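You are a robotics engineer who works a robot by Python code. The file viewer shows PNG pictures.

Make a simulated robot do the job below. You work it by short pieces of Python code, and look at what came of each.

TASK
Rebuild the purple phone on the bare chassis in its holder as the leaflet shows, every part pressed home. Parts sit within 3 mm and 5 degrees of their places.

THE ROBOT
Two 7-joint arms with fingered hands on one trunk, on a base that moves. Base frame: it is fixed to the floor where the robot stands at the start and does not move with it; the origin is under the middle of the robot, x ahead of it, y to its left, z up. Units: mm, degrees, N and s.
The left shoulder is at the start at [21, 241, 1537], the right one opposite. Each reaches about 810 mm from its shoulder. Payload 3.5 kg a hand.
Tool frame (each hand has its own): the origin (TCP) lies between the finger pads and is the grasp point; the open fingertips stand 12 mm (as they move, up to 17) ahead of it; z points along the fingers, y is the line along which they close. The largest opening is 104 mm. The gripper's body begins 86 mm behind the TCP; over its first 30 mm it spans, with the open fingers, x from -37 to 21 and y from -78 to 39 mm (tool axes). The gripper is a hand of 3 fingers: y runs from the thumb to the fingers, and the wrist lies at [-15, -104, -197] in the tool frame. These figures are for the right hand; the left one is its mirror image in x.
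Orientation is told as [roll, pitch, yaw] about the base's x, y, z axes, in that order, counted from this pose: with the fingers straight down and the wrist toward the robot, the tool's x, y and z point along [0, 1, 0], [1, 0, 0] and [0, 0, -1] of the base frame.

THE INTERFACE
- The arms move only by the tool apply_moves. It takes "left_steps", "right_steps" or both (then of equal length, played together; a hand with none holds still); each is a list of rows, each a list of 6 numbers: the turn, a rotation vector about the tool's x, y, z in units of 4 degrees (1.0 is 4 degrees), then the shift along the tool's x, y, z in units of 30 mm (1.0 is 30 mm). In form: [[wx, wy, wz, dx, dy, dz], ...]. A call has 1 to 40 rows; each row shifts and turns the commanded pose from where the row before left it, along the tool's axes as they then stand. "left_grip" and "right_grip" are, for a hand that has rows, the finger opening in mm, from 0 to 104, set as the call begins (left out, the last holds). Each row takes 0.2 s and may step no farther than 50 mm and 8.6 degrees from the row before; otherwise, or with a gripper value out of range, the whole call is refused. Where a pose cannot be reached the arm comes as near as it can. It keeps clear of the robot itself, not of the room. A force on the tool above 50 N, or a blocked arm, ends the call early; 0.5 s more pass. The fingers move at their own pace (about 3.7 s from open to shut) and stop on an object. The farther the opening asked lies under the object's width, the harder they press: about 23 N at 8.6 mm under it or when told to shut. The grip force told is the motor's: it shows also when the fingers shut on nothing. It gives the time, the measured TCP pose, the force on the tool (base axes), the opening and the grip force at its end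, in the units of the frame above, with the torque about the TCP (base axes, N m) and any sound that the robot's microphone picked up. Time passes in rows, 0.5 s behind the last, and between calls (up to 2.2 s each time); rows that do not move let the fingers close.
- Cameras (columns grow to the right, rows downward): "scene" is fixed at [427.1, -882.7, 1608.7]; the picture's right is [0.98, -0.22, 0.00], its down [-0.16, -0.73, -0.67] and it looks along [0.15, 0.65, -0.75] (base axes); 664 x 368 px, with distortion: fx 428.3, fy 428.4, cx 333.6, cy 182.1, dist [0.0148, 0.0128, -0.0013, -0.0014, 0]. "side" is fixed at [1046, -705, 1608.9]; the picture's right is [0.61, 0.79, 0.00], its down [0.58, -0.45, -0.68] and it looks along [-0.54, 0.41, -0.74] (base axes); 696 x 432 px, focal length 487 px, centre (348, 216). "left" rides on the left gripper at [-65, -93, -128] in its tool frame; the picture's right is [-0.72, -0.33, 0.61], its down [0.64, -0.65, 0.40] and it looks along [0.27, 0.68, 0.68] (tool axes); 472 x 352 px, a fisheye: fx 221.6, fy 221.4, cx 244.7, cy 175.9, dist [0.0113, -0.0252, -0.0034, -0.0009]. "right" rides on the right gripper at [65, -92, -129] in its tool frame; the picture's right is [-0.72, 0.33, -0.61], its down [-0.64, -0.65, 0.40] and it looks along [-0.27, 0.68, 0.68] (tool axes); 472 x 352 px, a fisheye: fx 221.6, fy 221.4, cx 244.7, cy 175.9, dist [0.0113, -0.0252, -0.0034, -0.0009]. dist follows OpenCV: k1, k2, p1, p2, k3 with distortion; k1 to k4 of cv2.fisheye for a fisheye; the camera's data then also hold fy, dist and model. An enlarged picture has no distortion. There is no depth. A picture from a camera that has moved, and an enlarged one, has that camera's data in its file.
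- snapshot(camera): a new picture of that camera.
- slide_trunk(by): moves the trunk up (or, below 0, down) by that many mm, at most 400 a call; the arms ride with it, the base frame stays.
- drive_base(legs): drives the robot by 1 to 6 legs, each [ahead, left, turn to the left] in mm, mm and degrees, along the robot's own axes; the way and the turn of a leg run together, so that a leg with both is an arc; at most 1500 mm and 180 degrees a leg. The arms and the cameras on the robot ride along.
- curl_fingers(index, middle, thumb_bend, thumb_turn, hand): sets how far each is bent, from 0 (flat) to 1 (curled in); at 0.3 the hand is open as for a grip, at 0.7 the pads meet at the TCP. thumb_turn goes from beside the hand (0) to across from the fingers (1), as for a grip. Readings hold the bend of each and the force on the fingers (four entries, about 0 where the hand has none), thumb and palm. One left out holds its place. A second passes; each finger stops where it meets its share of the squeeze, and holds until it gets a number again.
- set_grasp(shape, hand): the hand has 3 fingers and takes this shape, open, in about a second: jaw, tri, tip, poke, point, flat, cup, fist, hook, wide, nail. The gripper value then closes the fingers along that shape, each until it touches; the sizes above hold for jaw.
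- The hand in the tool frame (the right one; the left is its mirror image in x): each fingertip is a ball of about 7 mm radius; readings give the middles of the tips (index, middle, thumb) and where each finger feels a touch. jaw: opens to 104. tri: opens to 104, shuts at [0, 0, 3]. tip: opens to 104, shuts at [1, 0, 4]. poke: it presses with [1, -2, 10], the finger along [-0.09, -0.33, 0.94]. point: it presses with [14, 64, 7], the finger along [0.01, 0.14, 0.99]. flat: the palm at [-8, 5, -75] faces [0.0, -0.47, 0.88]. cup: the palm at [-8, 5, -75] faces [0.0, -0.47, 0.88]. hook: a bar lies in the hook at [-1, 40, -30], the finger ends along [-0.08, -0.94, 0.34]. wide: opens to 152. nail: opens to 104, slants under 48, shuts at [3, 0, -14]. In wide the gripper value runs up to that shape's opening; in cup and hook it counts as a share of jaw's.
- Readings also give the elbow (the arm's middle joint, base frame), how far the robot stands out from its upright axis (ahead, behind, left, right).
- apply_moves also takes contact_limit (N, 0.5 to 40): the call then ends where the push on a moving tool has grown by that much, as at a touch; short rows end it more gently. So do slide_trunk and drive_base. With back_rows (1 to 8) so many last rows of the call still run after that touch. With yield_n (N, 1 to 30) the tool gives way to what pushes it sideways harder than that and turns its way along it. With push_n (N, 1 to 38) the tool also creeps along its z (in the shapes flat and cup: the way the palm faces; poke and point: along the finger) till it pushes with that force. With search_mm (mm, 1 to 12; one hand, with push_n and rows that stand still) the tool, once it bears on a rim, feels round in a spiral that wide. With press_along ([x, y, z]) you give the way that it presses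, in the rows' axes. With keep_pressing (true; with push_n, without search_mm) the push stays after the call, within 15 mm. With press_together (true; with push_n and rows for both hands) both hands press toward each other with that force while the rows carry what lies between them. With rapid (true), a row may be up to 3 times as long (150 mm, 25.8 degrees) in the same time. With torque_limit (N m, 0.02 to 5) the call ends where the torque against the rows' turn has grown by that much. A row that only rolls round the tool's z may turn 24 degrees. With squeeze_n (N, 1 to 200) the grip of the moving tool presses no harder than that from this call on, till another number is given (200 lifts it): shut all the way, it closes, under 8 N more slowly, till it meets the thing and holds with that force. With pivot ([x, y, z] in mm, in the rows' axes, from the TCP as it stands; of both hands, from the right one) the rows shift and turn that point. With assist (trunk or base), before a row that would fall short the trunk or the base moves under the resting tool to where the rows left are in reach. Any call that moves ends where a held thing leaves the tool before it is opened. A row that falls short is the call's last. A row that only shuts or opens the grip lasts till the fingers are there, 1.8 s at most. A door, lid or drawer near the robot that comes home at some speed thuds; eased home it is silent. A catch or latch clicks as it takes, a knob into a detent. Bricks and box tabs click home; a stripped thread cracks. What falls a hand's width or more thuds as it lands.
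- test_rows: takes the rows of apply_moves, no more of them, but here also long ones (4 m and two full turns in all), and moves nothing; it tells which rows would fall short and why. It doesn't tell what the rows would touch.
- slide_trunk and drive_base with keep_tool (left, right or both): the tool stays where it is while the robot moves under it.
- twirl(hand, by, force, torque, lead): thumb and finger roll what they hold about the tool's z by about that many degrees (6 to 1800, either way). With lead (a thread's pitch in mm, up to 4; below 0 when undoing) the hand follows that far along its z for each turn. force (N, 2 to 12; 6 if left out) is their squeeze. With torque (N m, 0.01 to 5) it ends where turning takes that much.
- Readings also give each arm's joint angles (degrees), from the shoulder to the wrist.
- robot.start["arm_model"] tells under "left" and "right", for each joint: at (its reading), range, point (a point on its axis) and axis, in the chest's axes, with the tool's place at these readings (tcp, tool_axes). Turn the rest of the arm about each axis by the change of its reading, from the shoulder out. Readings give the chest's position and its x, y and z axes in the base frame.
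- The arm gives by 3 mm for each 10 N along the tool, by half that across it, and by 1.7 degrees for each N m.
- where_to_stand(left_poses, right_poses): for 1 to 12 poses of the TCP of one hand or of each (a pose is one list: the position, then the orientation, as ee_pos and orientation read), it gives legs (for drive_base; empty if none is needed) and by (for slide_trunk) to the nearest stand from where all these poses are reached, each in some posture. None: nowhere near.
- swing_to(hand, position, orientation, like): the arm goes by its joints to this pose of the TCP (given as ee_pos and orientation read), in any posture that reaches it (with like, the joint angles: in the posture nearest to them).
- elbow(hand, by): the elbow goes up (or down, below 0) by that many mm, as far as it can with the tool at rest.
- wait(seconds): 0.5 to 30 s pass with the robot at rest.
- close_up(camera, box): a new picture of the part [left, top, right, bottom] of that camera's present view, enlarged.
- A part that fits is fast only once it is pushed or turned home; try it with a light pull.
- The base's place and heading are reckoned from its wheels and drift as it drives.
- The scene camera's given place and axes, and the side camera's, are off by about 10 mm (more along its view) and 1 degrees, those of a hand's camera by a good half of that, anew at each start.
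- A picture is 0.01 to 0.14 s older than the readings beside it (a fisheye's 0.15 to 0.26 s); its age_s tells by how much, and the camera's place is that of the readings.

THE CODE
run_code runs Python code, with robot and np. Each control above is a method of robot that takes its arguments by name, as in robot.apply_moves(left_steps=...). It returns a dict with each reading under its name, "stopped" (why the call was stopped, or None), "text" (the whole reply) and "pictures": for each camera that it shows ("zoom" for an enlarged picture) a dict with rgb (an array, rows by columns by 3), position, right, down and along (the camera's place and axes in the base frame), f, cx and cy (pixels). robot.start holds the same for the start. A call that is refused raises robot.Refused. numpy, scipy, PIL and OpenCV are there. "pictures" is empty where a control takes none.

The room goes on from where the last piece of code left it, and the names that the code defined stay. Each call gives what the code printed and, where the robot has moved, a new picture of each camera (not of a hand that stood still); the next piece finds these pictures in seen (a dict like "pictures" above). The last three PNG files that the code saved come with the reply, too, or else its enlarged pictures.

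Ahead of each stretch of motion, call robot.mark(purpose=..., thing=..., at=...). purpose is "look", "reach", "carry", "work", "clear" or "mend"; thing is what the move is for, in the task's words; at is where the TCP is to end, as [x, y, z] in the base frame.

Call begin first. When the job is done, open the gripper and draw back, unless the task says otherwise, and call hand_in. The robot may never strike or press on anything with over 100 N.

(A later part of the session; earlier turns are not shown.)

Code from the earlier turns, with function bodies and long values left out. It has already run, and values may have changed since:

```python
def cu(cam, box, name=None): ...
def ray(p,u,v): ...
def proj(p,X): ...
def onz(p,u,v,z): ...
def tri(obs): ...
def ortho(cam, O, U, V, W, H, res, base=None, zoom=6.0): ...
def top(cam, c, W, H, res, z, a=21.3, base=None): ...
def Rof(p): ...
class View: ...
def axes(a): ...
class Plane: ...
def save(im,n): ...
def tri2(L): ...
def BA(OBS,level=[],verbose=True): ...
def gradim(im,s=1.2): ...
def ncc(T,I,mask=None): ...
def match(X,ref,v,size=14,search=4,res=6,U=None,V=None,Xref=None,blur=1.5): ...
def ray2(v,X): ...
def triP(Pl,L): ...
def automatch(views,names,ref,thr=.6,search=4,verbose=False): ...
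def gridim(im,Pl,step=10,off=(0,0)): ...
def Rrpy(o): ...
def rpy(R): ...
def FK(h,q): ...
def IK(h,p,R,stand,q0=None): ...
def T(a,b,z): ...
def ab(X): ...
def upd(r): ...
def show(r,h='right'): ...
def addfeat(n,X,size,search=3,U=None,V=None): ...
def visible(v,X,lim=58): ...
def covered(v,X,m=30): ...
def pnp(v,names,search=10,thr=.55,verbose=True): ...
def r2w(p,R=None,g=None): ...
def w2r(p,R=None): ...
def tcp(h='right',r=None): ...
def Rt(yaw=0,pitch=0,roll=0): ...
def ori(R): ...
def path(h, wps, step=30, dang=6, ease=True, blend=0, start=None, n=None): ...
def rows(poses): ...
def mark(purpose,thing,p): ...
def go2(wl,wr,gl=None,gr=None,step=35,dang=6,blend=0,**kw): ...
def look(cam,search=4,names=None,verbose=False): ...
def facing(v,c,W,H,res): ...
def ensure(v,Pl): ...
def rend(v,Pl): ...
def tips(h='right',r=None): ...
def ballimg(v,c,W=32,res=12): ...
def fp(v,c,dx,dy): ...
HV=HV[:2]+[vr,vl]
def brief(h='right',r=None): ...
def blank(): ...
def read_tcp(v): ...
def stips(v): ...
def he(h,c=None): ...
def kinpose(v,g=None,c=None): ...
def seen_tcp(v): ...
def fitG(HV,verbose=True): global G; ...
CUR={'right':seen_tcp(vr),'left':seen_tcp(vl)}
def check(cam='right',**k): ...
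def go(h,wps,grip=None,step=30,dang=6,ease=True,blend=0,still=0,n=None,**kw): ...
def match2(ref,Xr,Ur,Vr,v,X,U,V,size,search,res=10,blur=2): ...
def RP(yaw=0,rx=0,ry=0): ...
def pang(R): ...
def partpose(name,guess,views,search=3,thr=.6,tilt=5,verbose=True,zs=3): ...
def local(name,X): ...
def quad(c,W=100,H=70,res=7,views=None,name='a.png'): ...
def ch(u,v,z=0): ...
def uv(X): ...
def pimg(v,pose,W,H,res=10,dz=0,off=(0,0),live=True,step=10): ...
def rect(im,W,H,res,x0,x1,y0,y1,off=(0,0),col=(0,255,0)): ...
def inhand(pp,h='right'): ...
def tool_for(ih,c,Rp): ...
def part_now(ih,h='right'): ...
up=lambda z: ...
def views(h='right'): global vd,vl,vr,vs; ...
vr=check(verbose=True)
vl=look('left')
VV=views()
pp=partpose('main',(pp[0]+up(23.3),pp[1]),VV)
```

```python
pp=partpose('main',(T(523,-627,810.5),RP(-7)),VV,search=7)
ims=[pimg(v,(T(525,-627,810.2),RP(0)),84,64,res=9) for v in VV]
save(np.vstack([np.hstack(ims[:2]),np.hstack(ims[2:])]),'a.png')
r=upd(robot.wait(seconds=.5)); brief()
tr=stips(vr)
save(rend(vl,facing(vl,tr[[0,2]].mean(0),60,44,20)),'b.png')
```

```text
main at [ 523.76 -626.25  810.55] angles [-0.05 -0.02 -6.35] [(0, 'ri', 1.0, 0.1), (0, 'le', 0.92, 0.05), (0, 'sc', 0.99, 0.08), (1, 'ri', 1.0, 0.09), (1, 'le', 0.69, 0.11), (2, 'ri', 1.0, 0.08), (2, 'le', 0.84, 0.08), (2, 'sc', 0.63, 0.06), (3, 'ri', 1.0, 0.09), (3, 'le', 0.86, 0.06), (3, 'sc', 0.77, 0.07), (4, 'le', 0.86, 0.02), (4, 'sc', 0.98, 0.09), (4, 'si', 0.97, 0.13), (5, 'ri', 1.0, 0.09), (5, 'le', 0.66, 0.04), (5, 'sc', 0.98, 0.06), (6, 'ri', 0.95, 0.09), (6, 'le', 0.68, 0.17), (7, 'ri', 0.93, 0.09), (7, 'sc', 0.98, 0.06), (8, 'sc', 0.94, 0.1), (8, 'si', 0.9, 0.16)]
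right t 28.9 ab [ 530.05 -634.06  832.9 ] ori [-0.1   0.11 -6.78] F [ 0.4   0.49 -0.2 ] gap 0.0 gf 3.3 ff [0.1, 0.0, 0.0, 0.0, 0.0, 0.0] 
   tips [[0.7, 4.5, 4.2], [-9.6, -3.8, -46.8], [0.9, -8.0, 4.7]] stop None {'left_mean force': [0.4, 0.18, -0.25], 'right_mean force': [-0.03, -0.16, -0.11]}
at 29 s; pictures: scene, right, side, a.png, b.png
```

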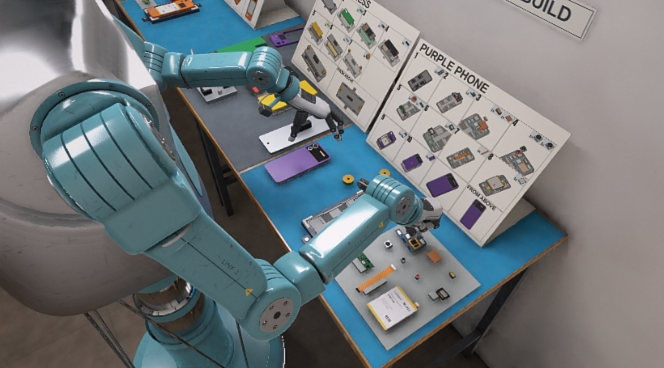

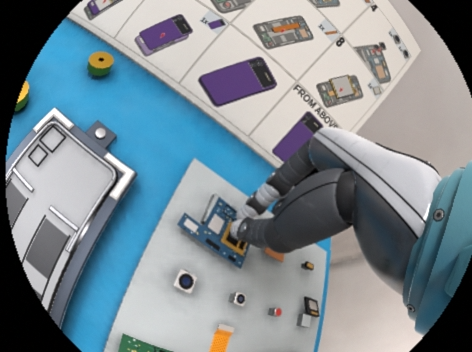

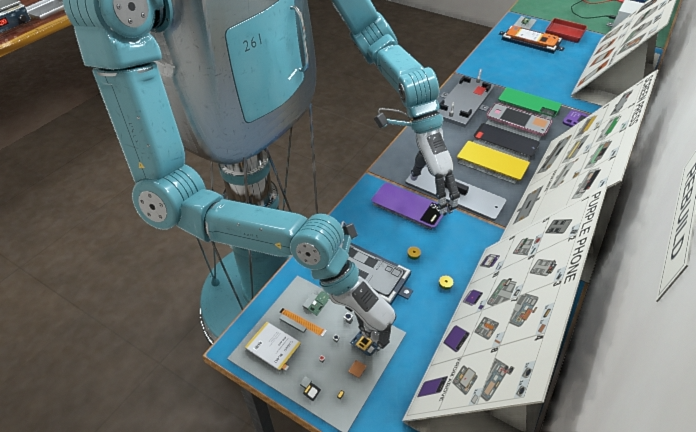

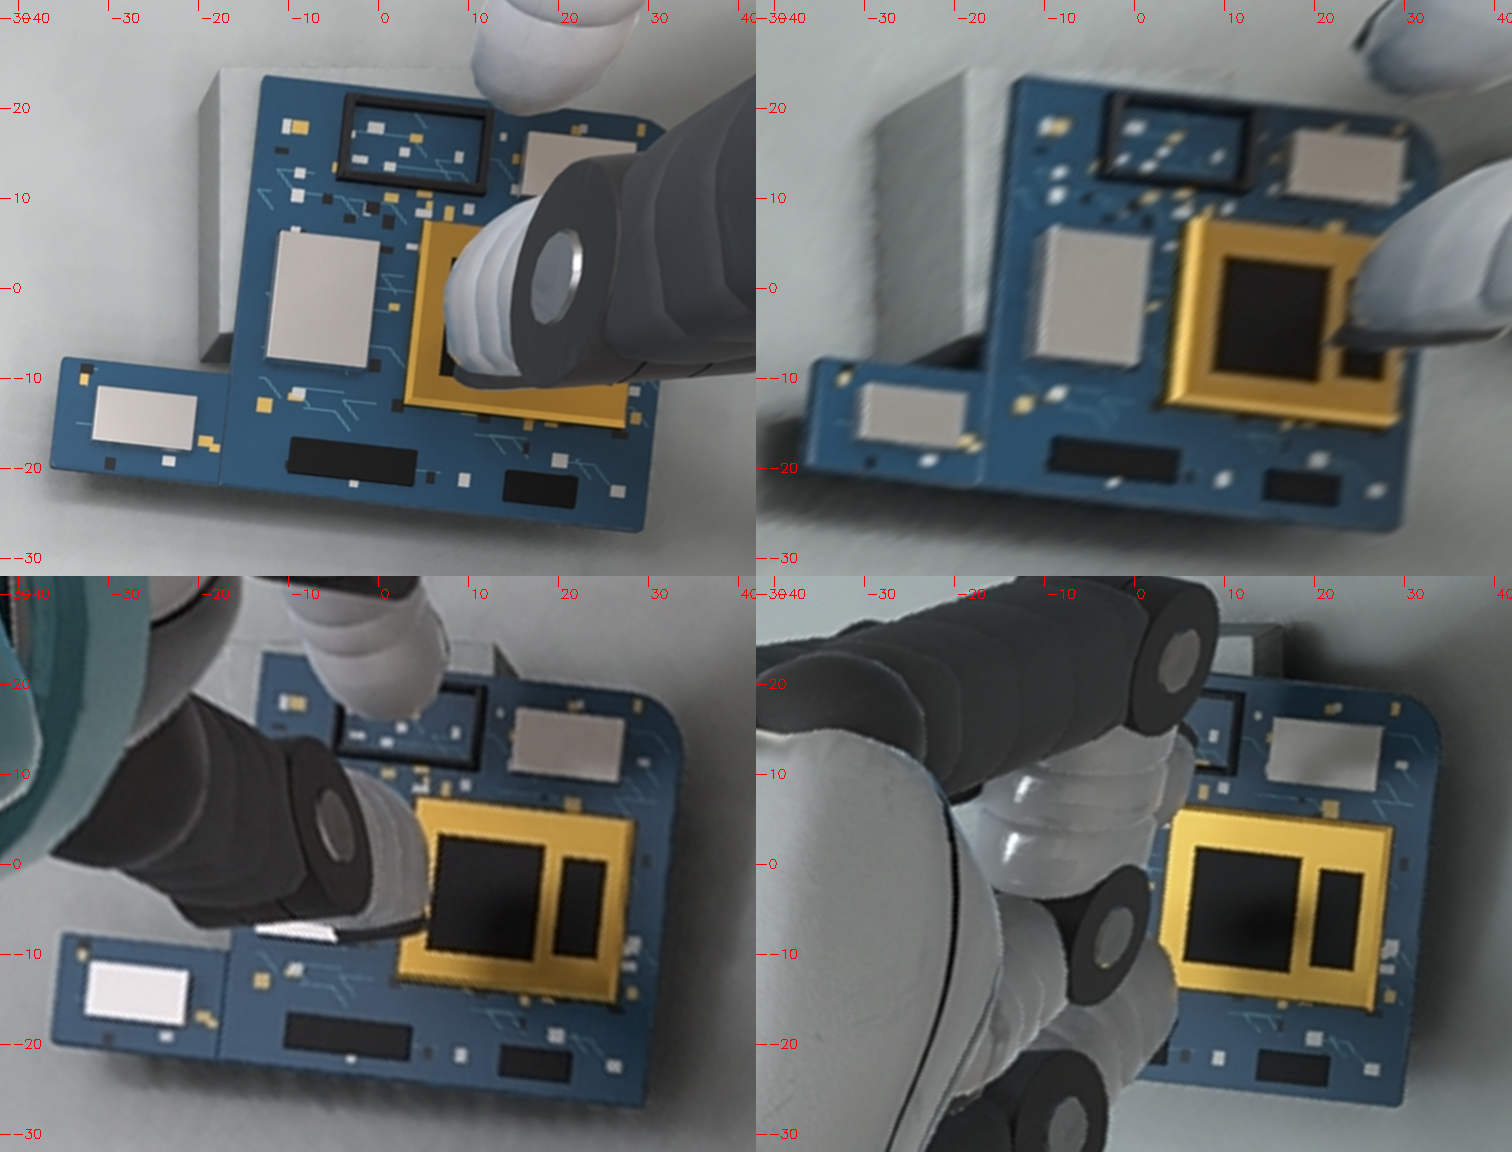

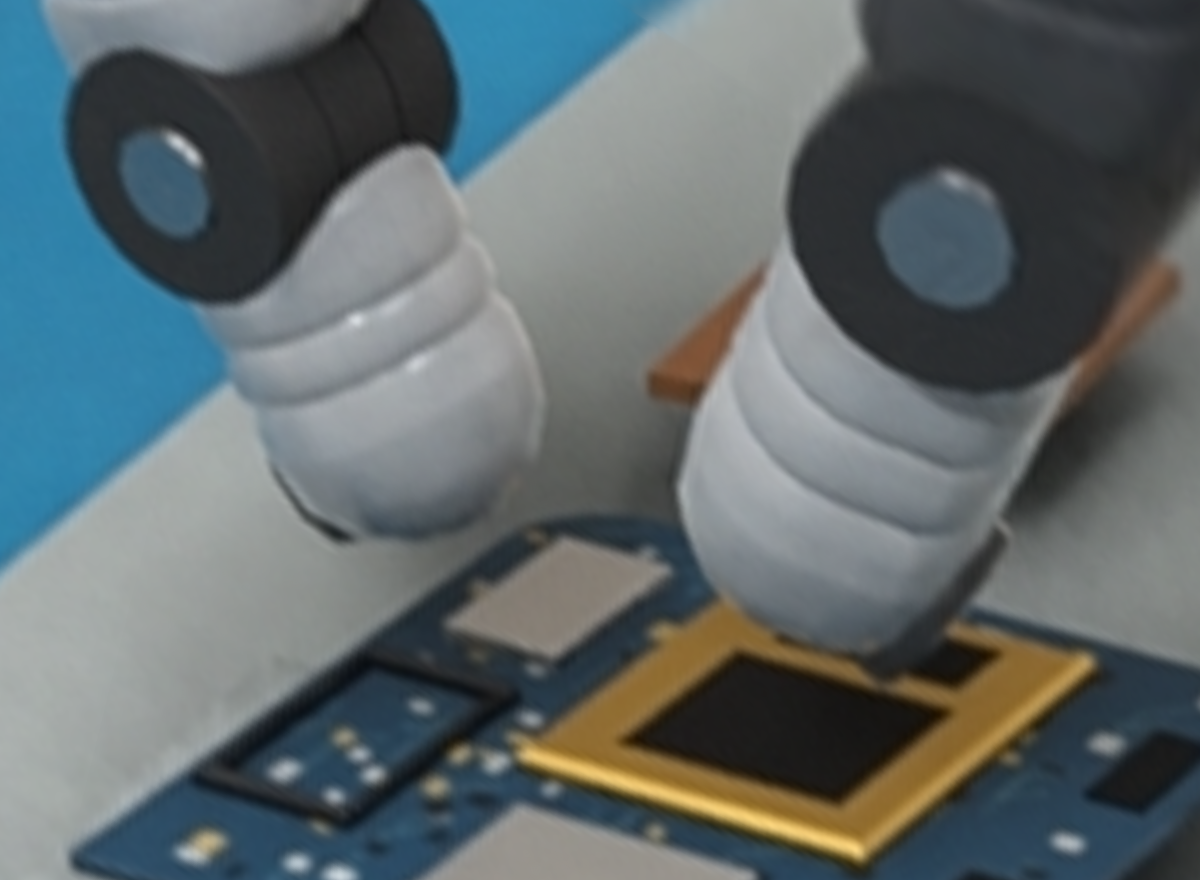

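```python
gp=pp[0]+pp[1]@np.array([17.5,0.5,0]); yaw=pang(pp[1])[2]
NO=np.array([1.3,-.4,0])   # middle of the nails in the tool frame
Rg=Rt(yaw); tg=gp-Rg@NO; tg[2]=801.2
mark('mend','main board',tg)
r=upd(robot.set_grasp(shape='nail',hand='right')); brief()
r=go('right',[(tg+up(28),Rg)],n=6,grip=46,squeeze_n=200)
r=go('right',[(tg+up(12),Rg)],n=4,still=2)
blank()
```

```text
right t 29.8 ab [ 530.05 -634.06  832.9 ] ori [-0.1   0.11 -6.78] F [ 0.42  0.26 -0.5 ] gap 95.8 gf 0.1 ff [0.0, 0.0, 0.0, 0.0, 0.1, 0.0] 
   tips [[0.6, 52.9, 3.9], [-9.6, -3.8, -46.8], [0.3, -55.9, 3.1]] stop None {}
right t 31.5 ab [ 521.83 -644.53  828.31] ori [-0.1   0.11 -6.28] F [-0.39  0.37 -0.5 ] gap 47.8 gf 1.7 ff [0.0, 0.0, 0.1, 0.0, 0.0, 0.0] 
   tips [[1.2, 27.5, -13.4], [-10.1, -3.1, -47.6], [-0.2, -31.8, -10.1]] stop None {}
right t 32.8 ab [ 522.36 -644.52  813.51] ori [-0.1   0.21 -6.28] F [0.03 0.63 0.1 ] gap 46.1 gf 0.0 ff [0.0, 0.0, 0.0, 0.0, 0.0, 0.1] 
   tips [[0.5, 30.2, -13.7], [-9.0, -3.7, -47.0], [0.9, -31.6, -15.1]] stop None {'left_mean force': [-0.29, 0.27, -0.08], 'right_mean force': [-0.06, 0.23, 0.3]}
at 33 s; pictures: scene, right, side, a.png
```

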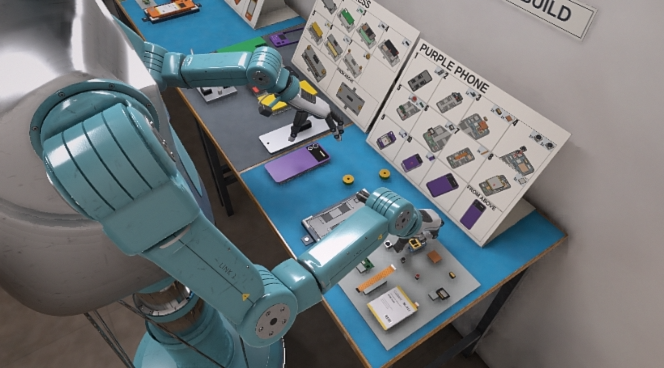

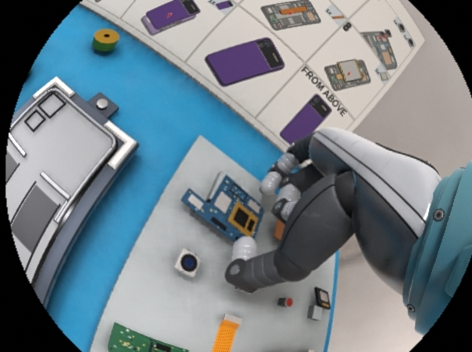

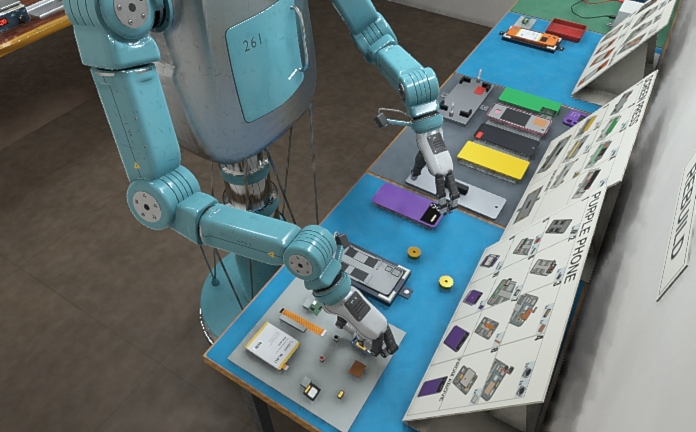

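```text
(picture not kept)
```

```python
VV=views(); tr=stips(vr)
quad(gp+T(-15,0,5),W=130,H=85,res=6)
ims=[ballimg(v,tr[k]) for v in (vl,vr) for k in (0,2)]
save(np.hstack(ims),'b.png')
```

```text
right pnp n 15 seen-kin [-0.19 -0.56 -0.79] [-0.09 -0.09 -0.15]
 seen tcp [ 522.13 -645.05  812.72] [-0.18  0.11 -6.43] expected [ 522.58 -645.03  813.2 ] [ 0.    0.   -6.35] tips [[552.23, -647.9, 826.36], [490.86, -640.57, 827.88]]
left pnp n 26 seen-kin [-0.51 -1.56 -1.01] [ 0.07  0.07 -0.  ]
at 33 s; pictures: a.png, b.png
```

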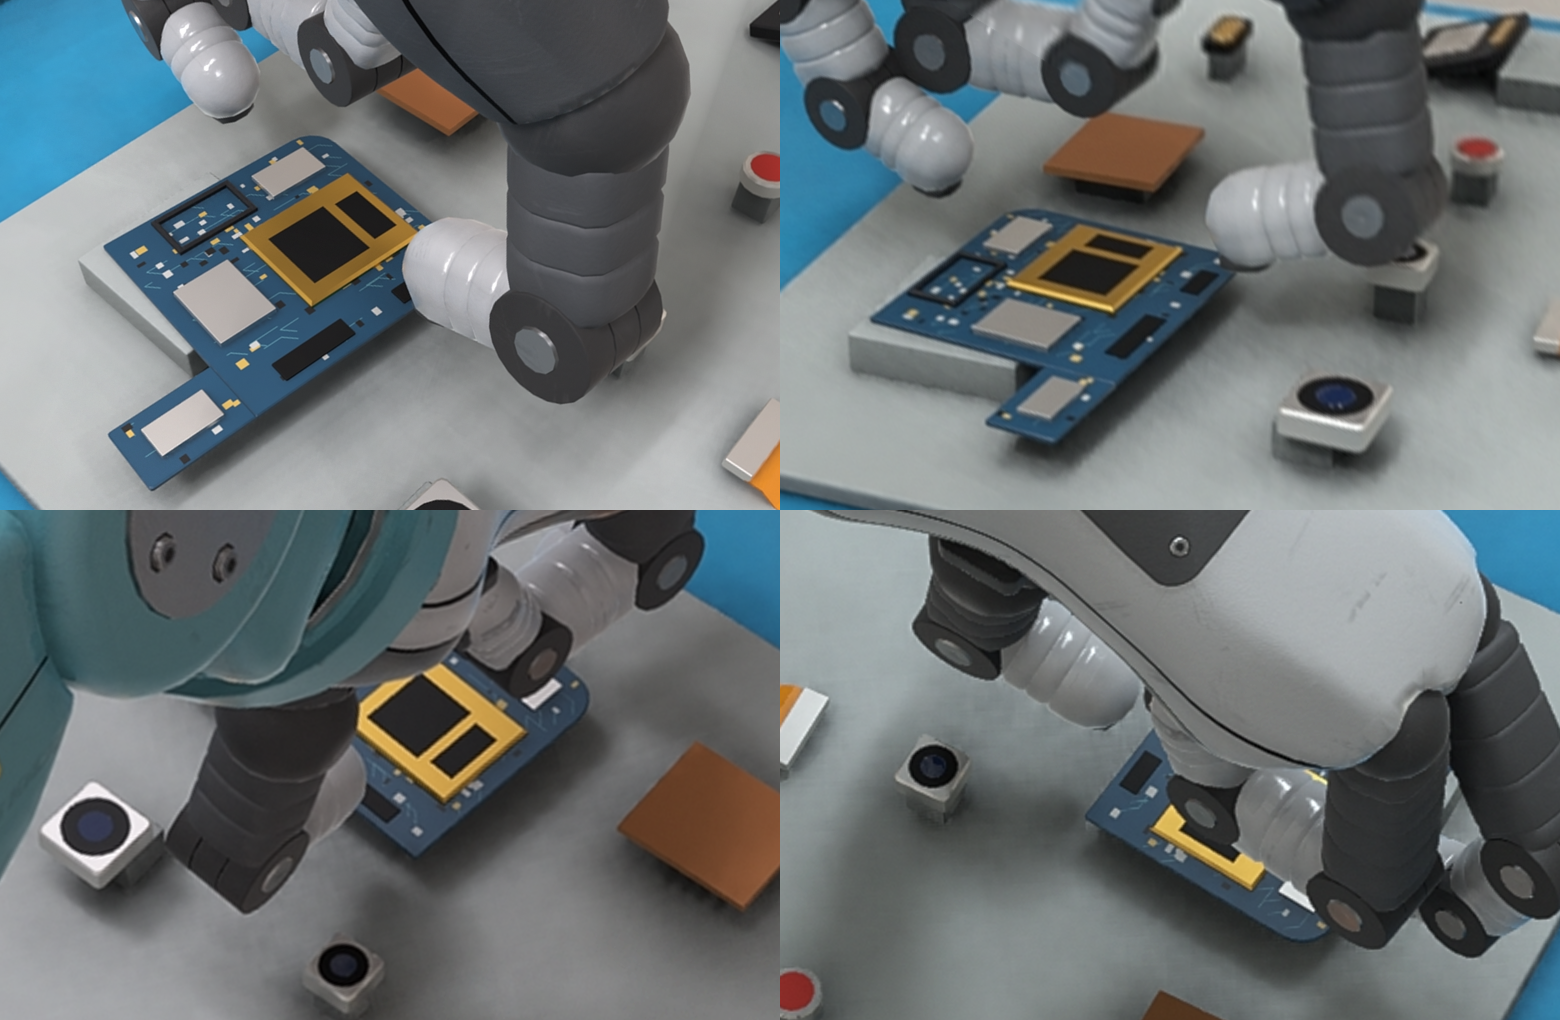

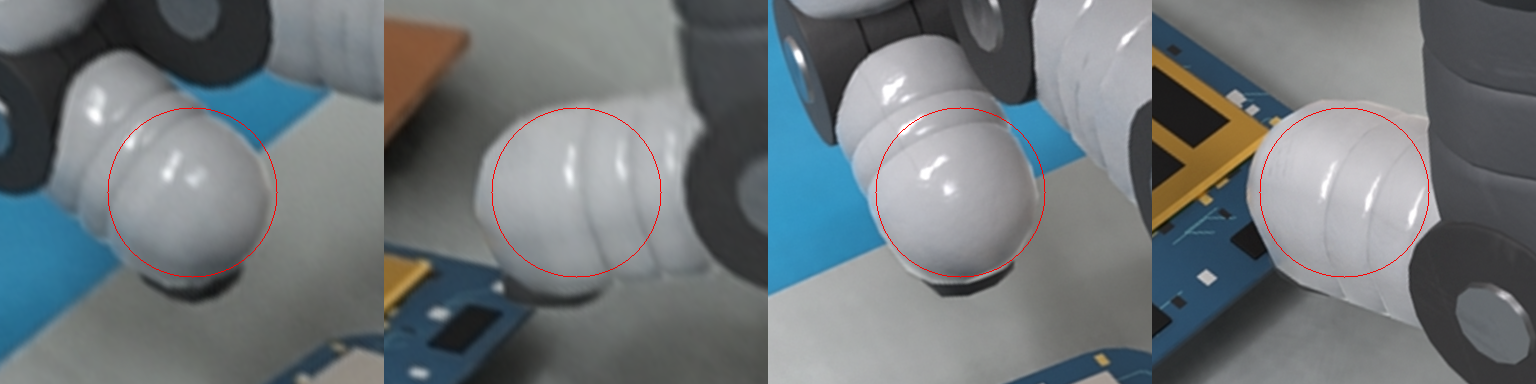

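```python
tg[2]=801.5
r=go('right',[(tg,Rg)],step=6)
r=go('right',[],grip=0,still=4,squeeze_n=3)
blank()
```

```text
right t 33.7 ab [ 522.55 -644.6   803.01] ori [ 0.3  -0.19 -6.28] F [-0.66 -0.6   0.2 ] gap 46.1 gf 0.0 ff [0.0, 0.0, 0.0, 0.0, 0.0, 0.1] 
   tips [[0.5, 30.2, -13.7], [-9.0, -3.7, -47.0], [0.9, -31.6, -15.1]] stop None {}
right t 35.1 ab [ 522.3  -644.4   803.31] ori [ 0.3  -0.19 -6.28] F [0.  0.  0.8] gap 40.7 gf 3.3 ff [2.6, 0.0, 0.0, 0.0, 3.6, 0.1] 
   tips [[0.5, 27.8, -14.3], [-9.1, -4.2, -52.1], [1.0, -28.1, -15.1]] stop None {'left_mean force': [0.14, -0.1, 0.06], 'right_mean force': [-0.14, -0.27, 0.22], 'right_touch': [[-1.6, 23.5, -8.4], None, [2.5, -22.4, -9.2]]}
at 35 s; pictures: scene, right, side, a.png
```

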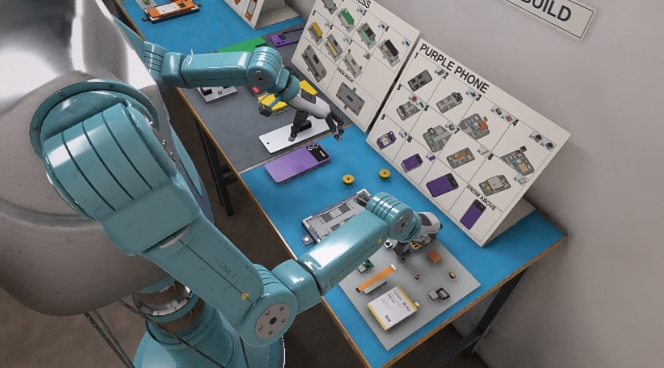

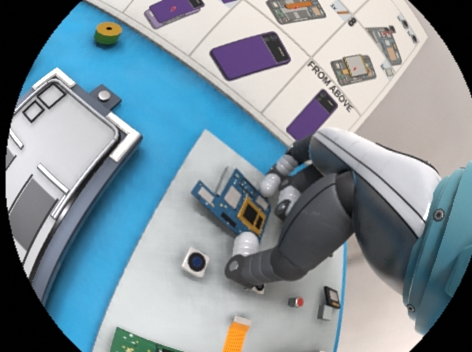

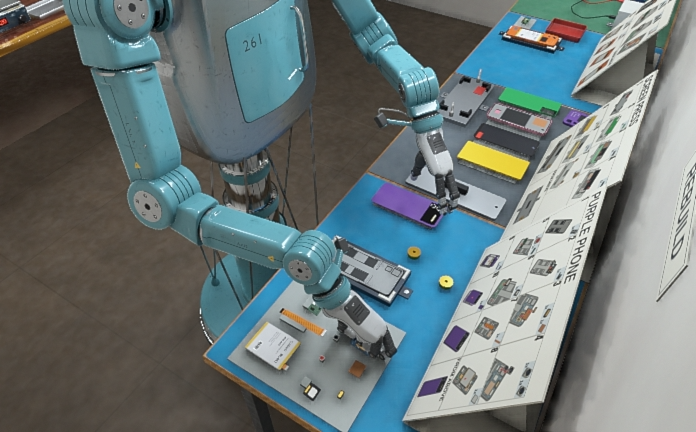

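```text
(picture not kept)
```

```python
VV=views()
pp=partpose('main',pp,VV)
quad(pp[0])
```

```text
right pnp n 13 seen-kin [ 0.31 -0.5  -1.57] [-0.04  0.05 -0.19]
 seen tcp [ 522.52 -644.84  801.78] [ 0.25 -0.14 -6.46] expected [ 522.58 -645.03  801.5 ] [ 0.    0.   -6.35] tips [[550.16, -647.53, 816.15], [494.67, -640.74, 816.81]]
left pnp n 26 seen-kin [-0.54 -1.53 -1.06] [ 0.07  0.05 -0.01]
main at [ 523.87 -626.24  812.01] angles [ 0.04  6.27 -6.39] [(0, 'ri', 0.99, 0.04), (0, 'le', 0.88, 0.06), (1, 'ri', 0.93, 0.02), (1, 'le', 0.64, 0.1), (2, 'ri', 0.99, 0.07), (2, 'le', 0.79, 0.05), (3, 'ri', 0.99, 0.06), (3, 'le', 0.8, 0.06), (4, 'sc', 0.96, 0.13), (4, 'si', 0.73, 0.34), (5, 'ri', 0.97, 0.04), (5, 'le', 0.62, 0.08), (6, 'ri', 0.88, 0.07), (7, 'ri', 0.94, 0.15), (8, 'ri', 0.86, 0.11)]
at 35 s; pictures: a.png
```

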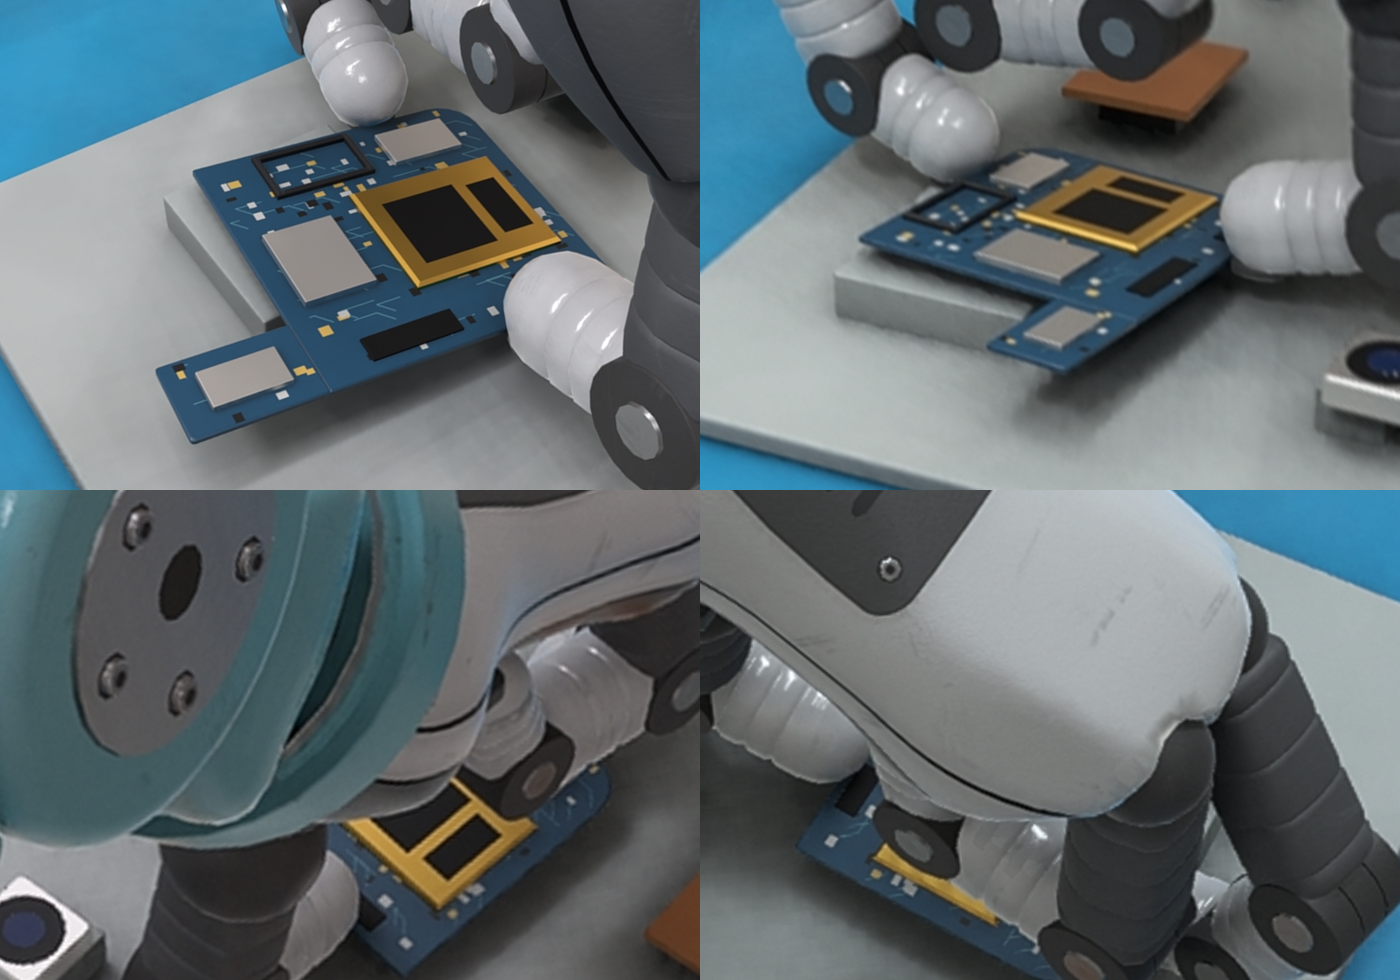

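```python
tr=stips(vr)
ims=[ballimg(v,tr[k],W=28,res=26) for v in (vl,vr) for k in (0,2)]
save(np.vstack([np.hstack(ims[:2]),np.hstack(ims[2:])]),'a.png')
```

```text
at 35 s; pictures: a.png
```

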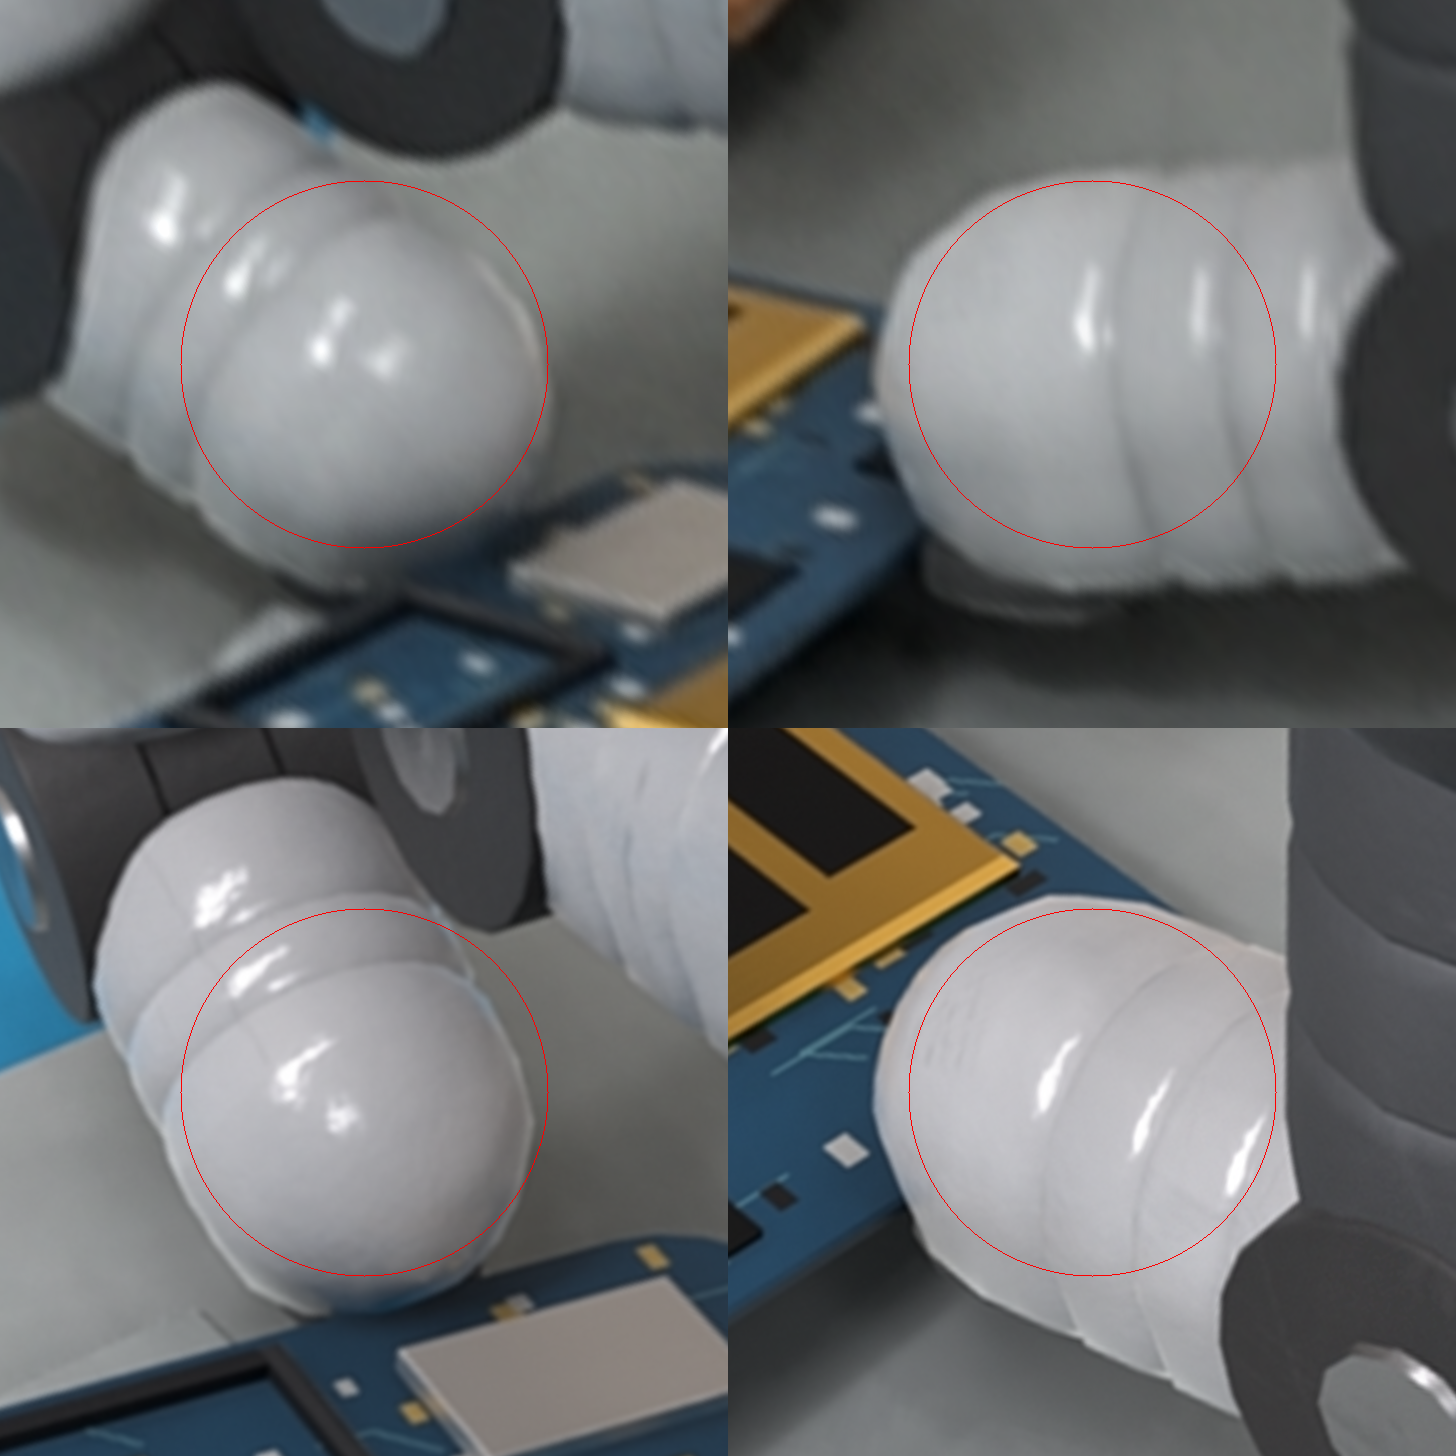

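```python
IH=inhand(pp)
mark('carry','main board',ch(17.5,55,-3))
r=go('right',[(CUR['right'][0]+up(16),None)],n=6,still=1)
blank()
```

```text
right t 36.6 ab [ 523.59 -644.67  818.61] ori [ 0.3  -0.19 -6.28] F [0.11 0.28 0.4 ] gap 40.7 gf 3.4 ff [2.6, 0.1, 0.0, 0.0, 3.8, 0.0] 
   tips [[0.5, 27.8, -14.3], [-9.1, -4.2, -52.1], [1.0, -28.1, -15.1]] stop None {'right_touch': [[-2.1, 23.3, -7.9], None, [2.5, -23.2, -8.8]]}
at 37 s; pictures: scene, right, side, a.png
```

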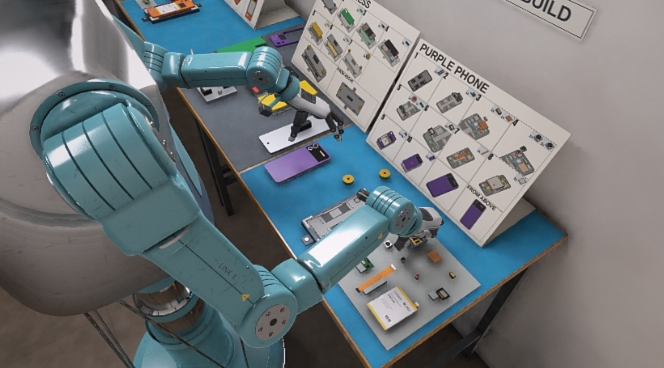

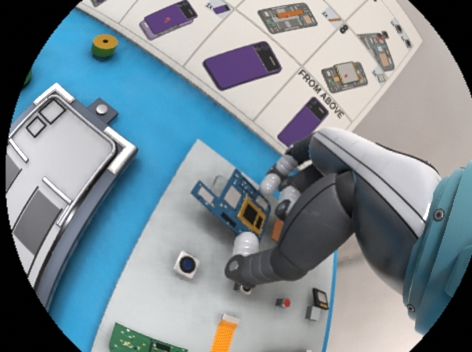

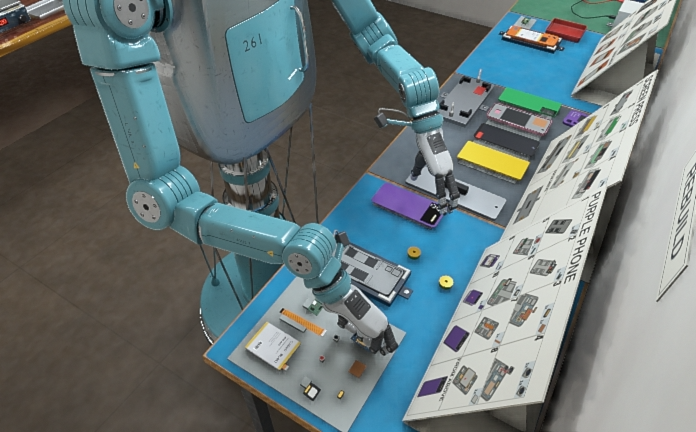

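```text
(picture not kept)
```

```python
VV=views()
pp=partpose('main',part_now(IH),VV,search=6)
quad(pp[0])
```

```text
right pnp n 16 seen-kin [-1.02  0.66 -1.56] [-0.01  0.05 -0.16]
 seen tcp [ 522.49 -643.95  817.07] [ 0.28 -0.14 -6.43] expected [ 522.52 -644.84  817.78] [ 0.25 -0.14 -6.46] tips [[550.13, -646.64, 831.44], [494.64, -639.88, 832.11]]
left pnp n 26 seen-kin [-0.51 -1.58 -1.01] [ 0.07  0.08 -0.  ]
main at [ 523.9  -625.42  827.25] angles [-0.04  5.66 -6.39] [(0, 'ri', 1.0, 0.07), (0, 'le', 0.88, 0.13), (1, 'ri', 0.93, 0.05), (1, 'le', 0.61, 0.13), (2, 'ri', 0.99, 0.06), (2, 'le', 0.79, 0.13), (3, 'ri', 0.99, 0.09), (3, 'le', 0.76, 0.12), (4, 'sc', 0.95, 0.43), (4, 'si', 0.67, 0.13), (5, 'ri', 0.97, 0.01), (6, 'ri', 0.9, 0.1), (7, 'ri', 0.93, 0.09), (8, 'ri', 0.84, 0.26)]
at 37 s; pictures: a.png
```

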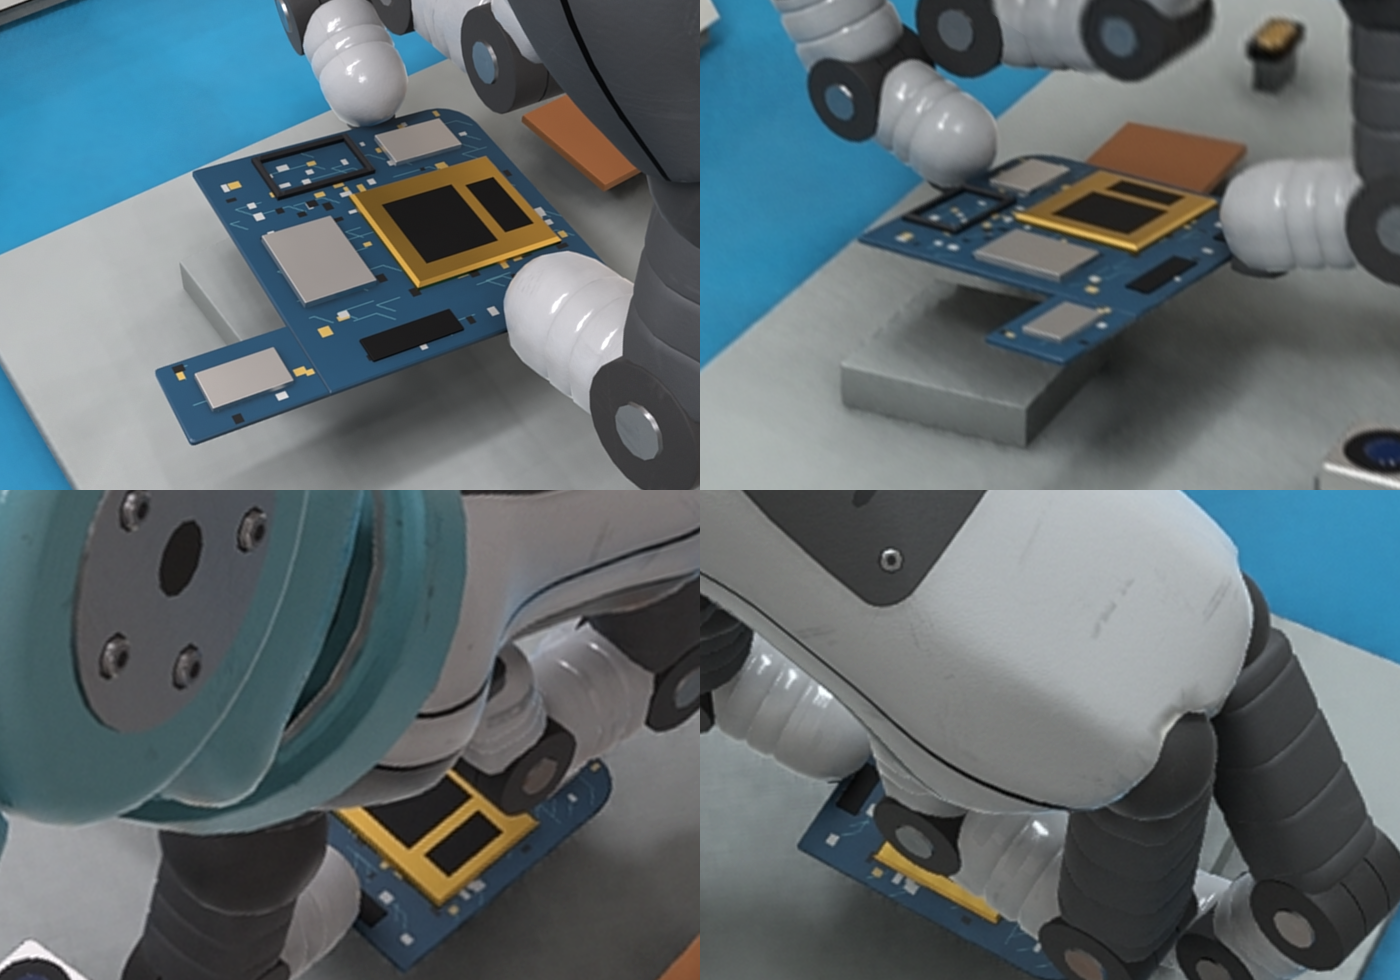

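```python
IH=inhand(pp)
def tool_at(ih,x,X,Rp): return tool_for(ih,X-Rp@np.array(x,float),Rp)
pt,Rt_=tool_at(IH,(32.6,.5,-.3),ch(32.75,54.9,5.5),RP(0,0,16.5)); print(ab(pt),ori(Rt_))
p0=CUR['right'][0]
r=go('right',[(p0+T(-5,20,10),None),(pt+T(3,-10,12),Rt_),(pt,Rt_)],step=20,dang=3,blend=10,still=1)
blank()
```

```text
[ 485.68 -516.42  817.1 ] [11.12 -0.17 -0.08]
right t 39.3 ab [ 485.59 -517.67  819.81] ori [11.4   0.01  0.12] F [ 0.83 -1.18  0.  ] gap 40.7 gf 2.8 ff [2.6, 0.0, 0.1, 0.0, 3.8, 0.0] 
   tips [[0.5, 27.8, -14.3], [-9.1, -4.2, -52.1], [1.0, -28.1, -15.1]] stop None {'right_touch': [[-2.1, 22.8, -8.2], None, [2.6, -22.8, -9.3]]}
at 39 s; pictures: scene, right, side, a.png
```

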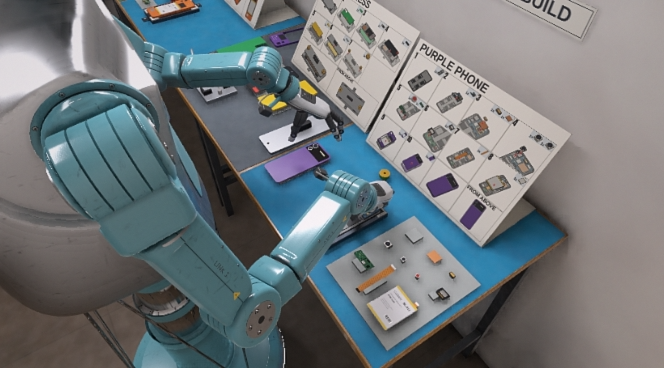

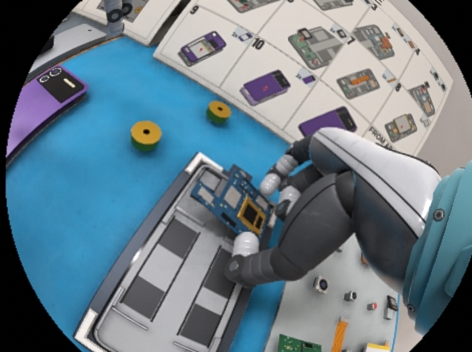

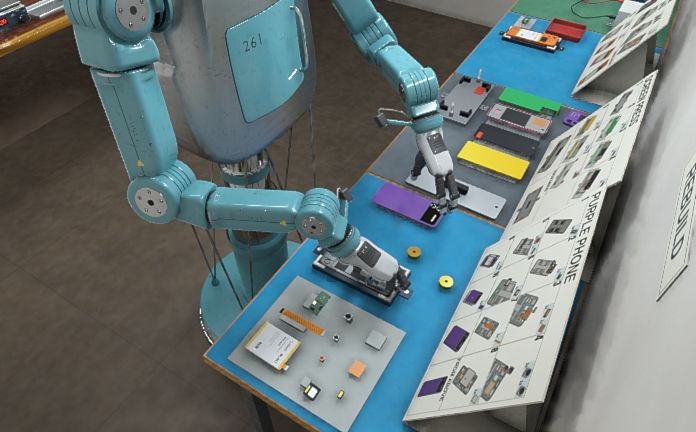

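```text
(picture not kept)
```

```python
VV=views()
pp=partpose('main',part_now(IH),VV,search=4); print(uv(pp[0]+pp[1]@np.array((32.6,.5,-.3))))
quad(pp[0])
```

```text
right pnp n 22 seen-kin [-0.77  0.26 -0.64] [-0.19 -0.05 -0.13]
 seen tcp [ 484.79 -517.44  819.22] [11.21 -0.04 -0.01] expected [ 485.68 -516.42  817.1 ] [11.12 -0.17 -0.08] tips [[512.58, -519.74, 833.36], [456.68, -519.39, 834.21]]
left pnp n 25 seen-kin [-0.53 -1.61 -1.03] [0.08 0.02 0.01]
main at [ 484.12 -501.05  832.61] angles [-0.22 16.85 -0.1 ] [(0, 'ri', 0.99, 0.05), (0, 'le', 0.94, 0.04), (1, 'ri', 0.93, 0.06), (1, 'le', 0.69, 0.06), (2, 'ri', 0.99, 0.04), (2, 'le', 0.88, 0.03), (3, 'ri', 0.99, 0.03), (3, 'le', 0.87, 0.04), (4, 'si', 0.89, 0.14), (5, 'ri', 0.96, 0.04), (5, 'le', 0.68, 0.07), (6, 'ri', 0.88, 0.03), (7, 'ri', 0.84, 0.05), (8, 'ri', 0.83, 0.06)]
[33.65 53.96  7.33]
at 39 s; pictures: a.png
```

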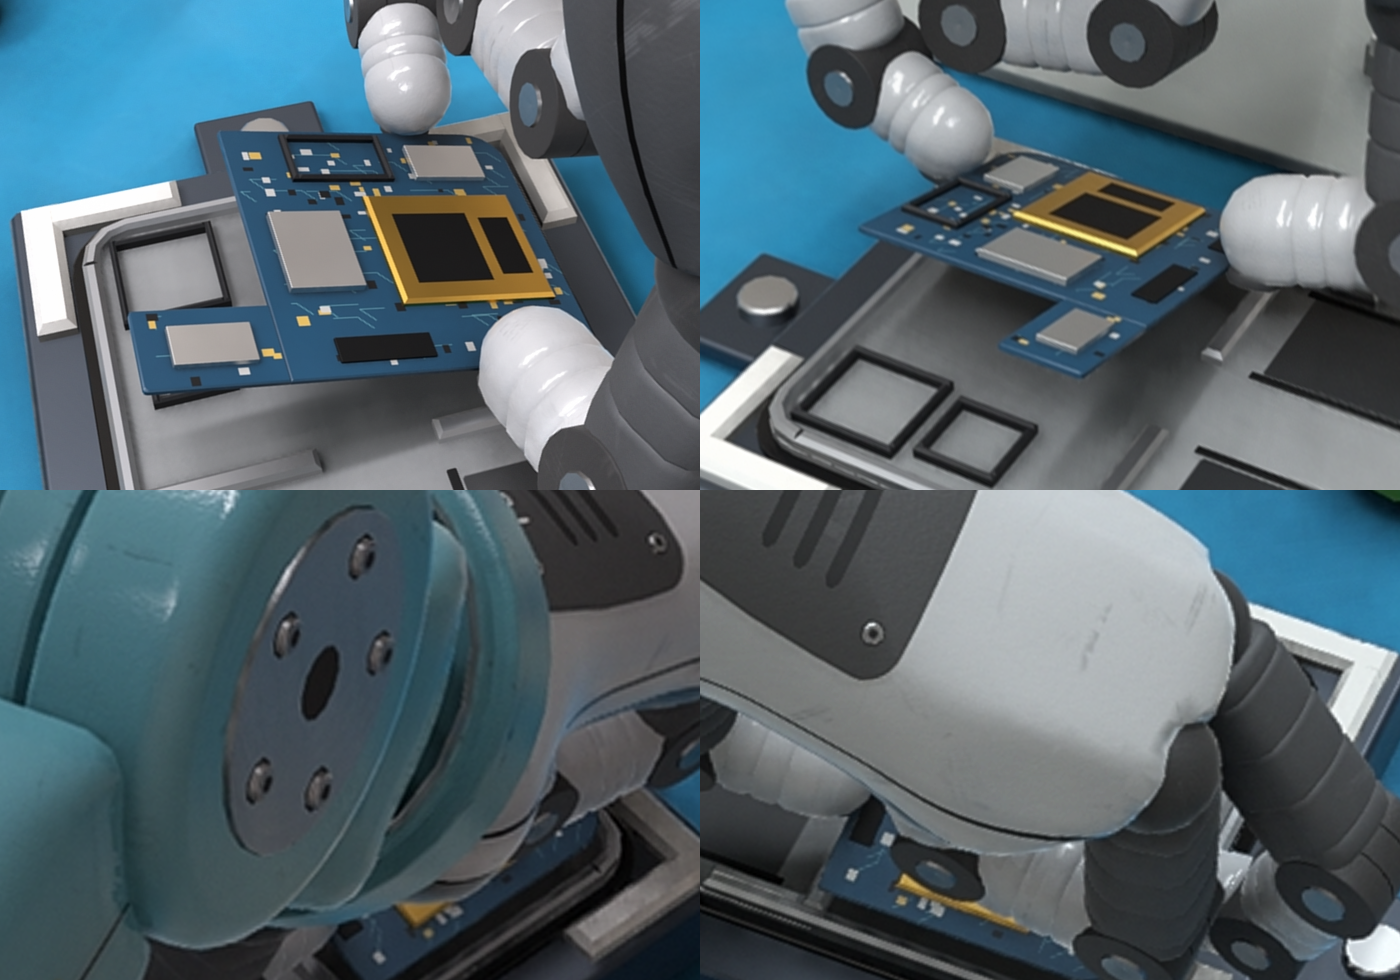

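```python
IH=inhand(pp); EP=np.array((32.6,.5,-.3))
pt,Rt_=tool_at(IH,EP,ch(32.5,54.9,2.8),RP(0,-.2,16.85))
r=go('right',[(pt,Rt_)],n=2,still=1)
vr=check(); print(uv(part_now(IH)[0]+part_now(IH)[1]@EP),pang(part_now(IH)[1]))
blank()
```

```text
right t 40.0 ab [ 484.81 -516.63  814.41] ori [11.3   0.01  0.12] F [ 0.21 -0.83 -1.  ] gap 40.7 gf 3.3 ff [2.6, 0.2, 0.1, 0.0, 3.7, 0.0] 
   tips [[0.5, 27.8, -14.3], [-9.1, -4.2, -52.1], [1.0, -28.1, -15.1]] stop None {'right_touch': [[-2.3, 22.6, -7.8], None, [2.7, -22.9, -8.5]]}
right pnp n 22 seen-kin [ 0.24 -0.44  1.11] [-0.06 -0.02 -0.08]
 seen tcp [ 485.03 -517.06  815.54] [11.24 -0.01  0.04] expected [ 485.7  -516.29  814.69] [11.21 -0.06  0.09] tips [[512.83, -519.34, 829.66], [456.93, -519.05, 830.54]]
[33.27 54.22  3.64] [-0.25 16.88 -0.06]
at 40 s; pictures: scene, right, side, a.png
```

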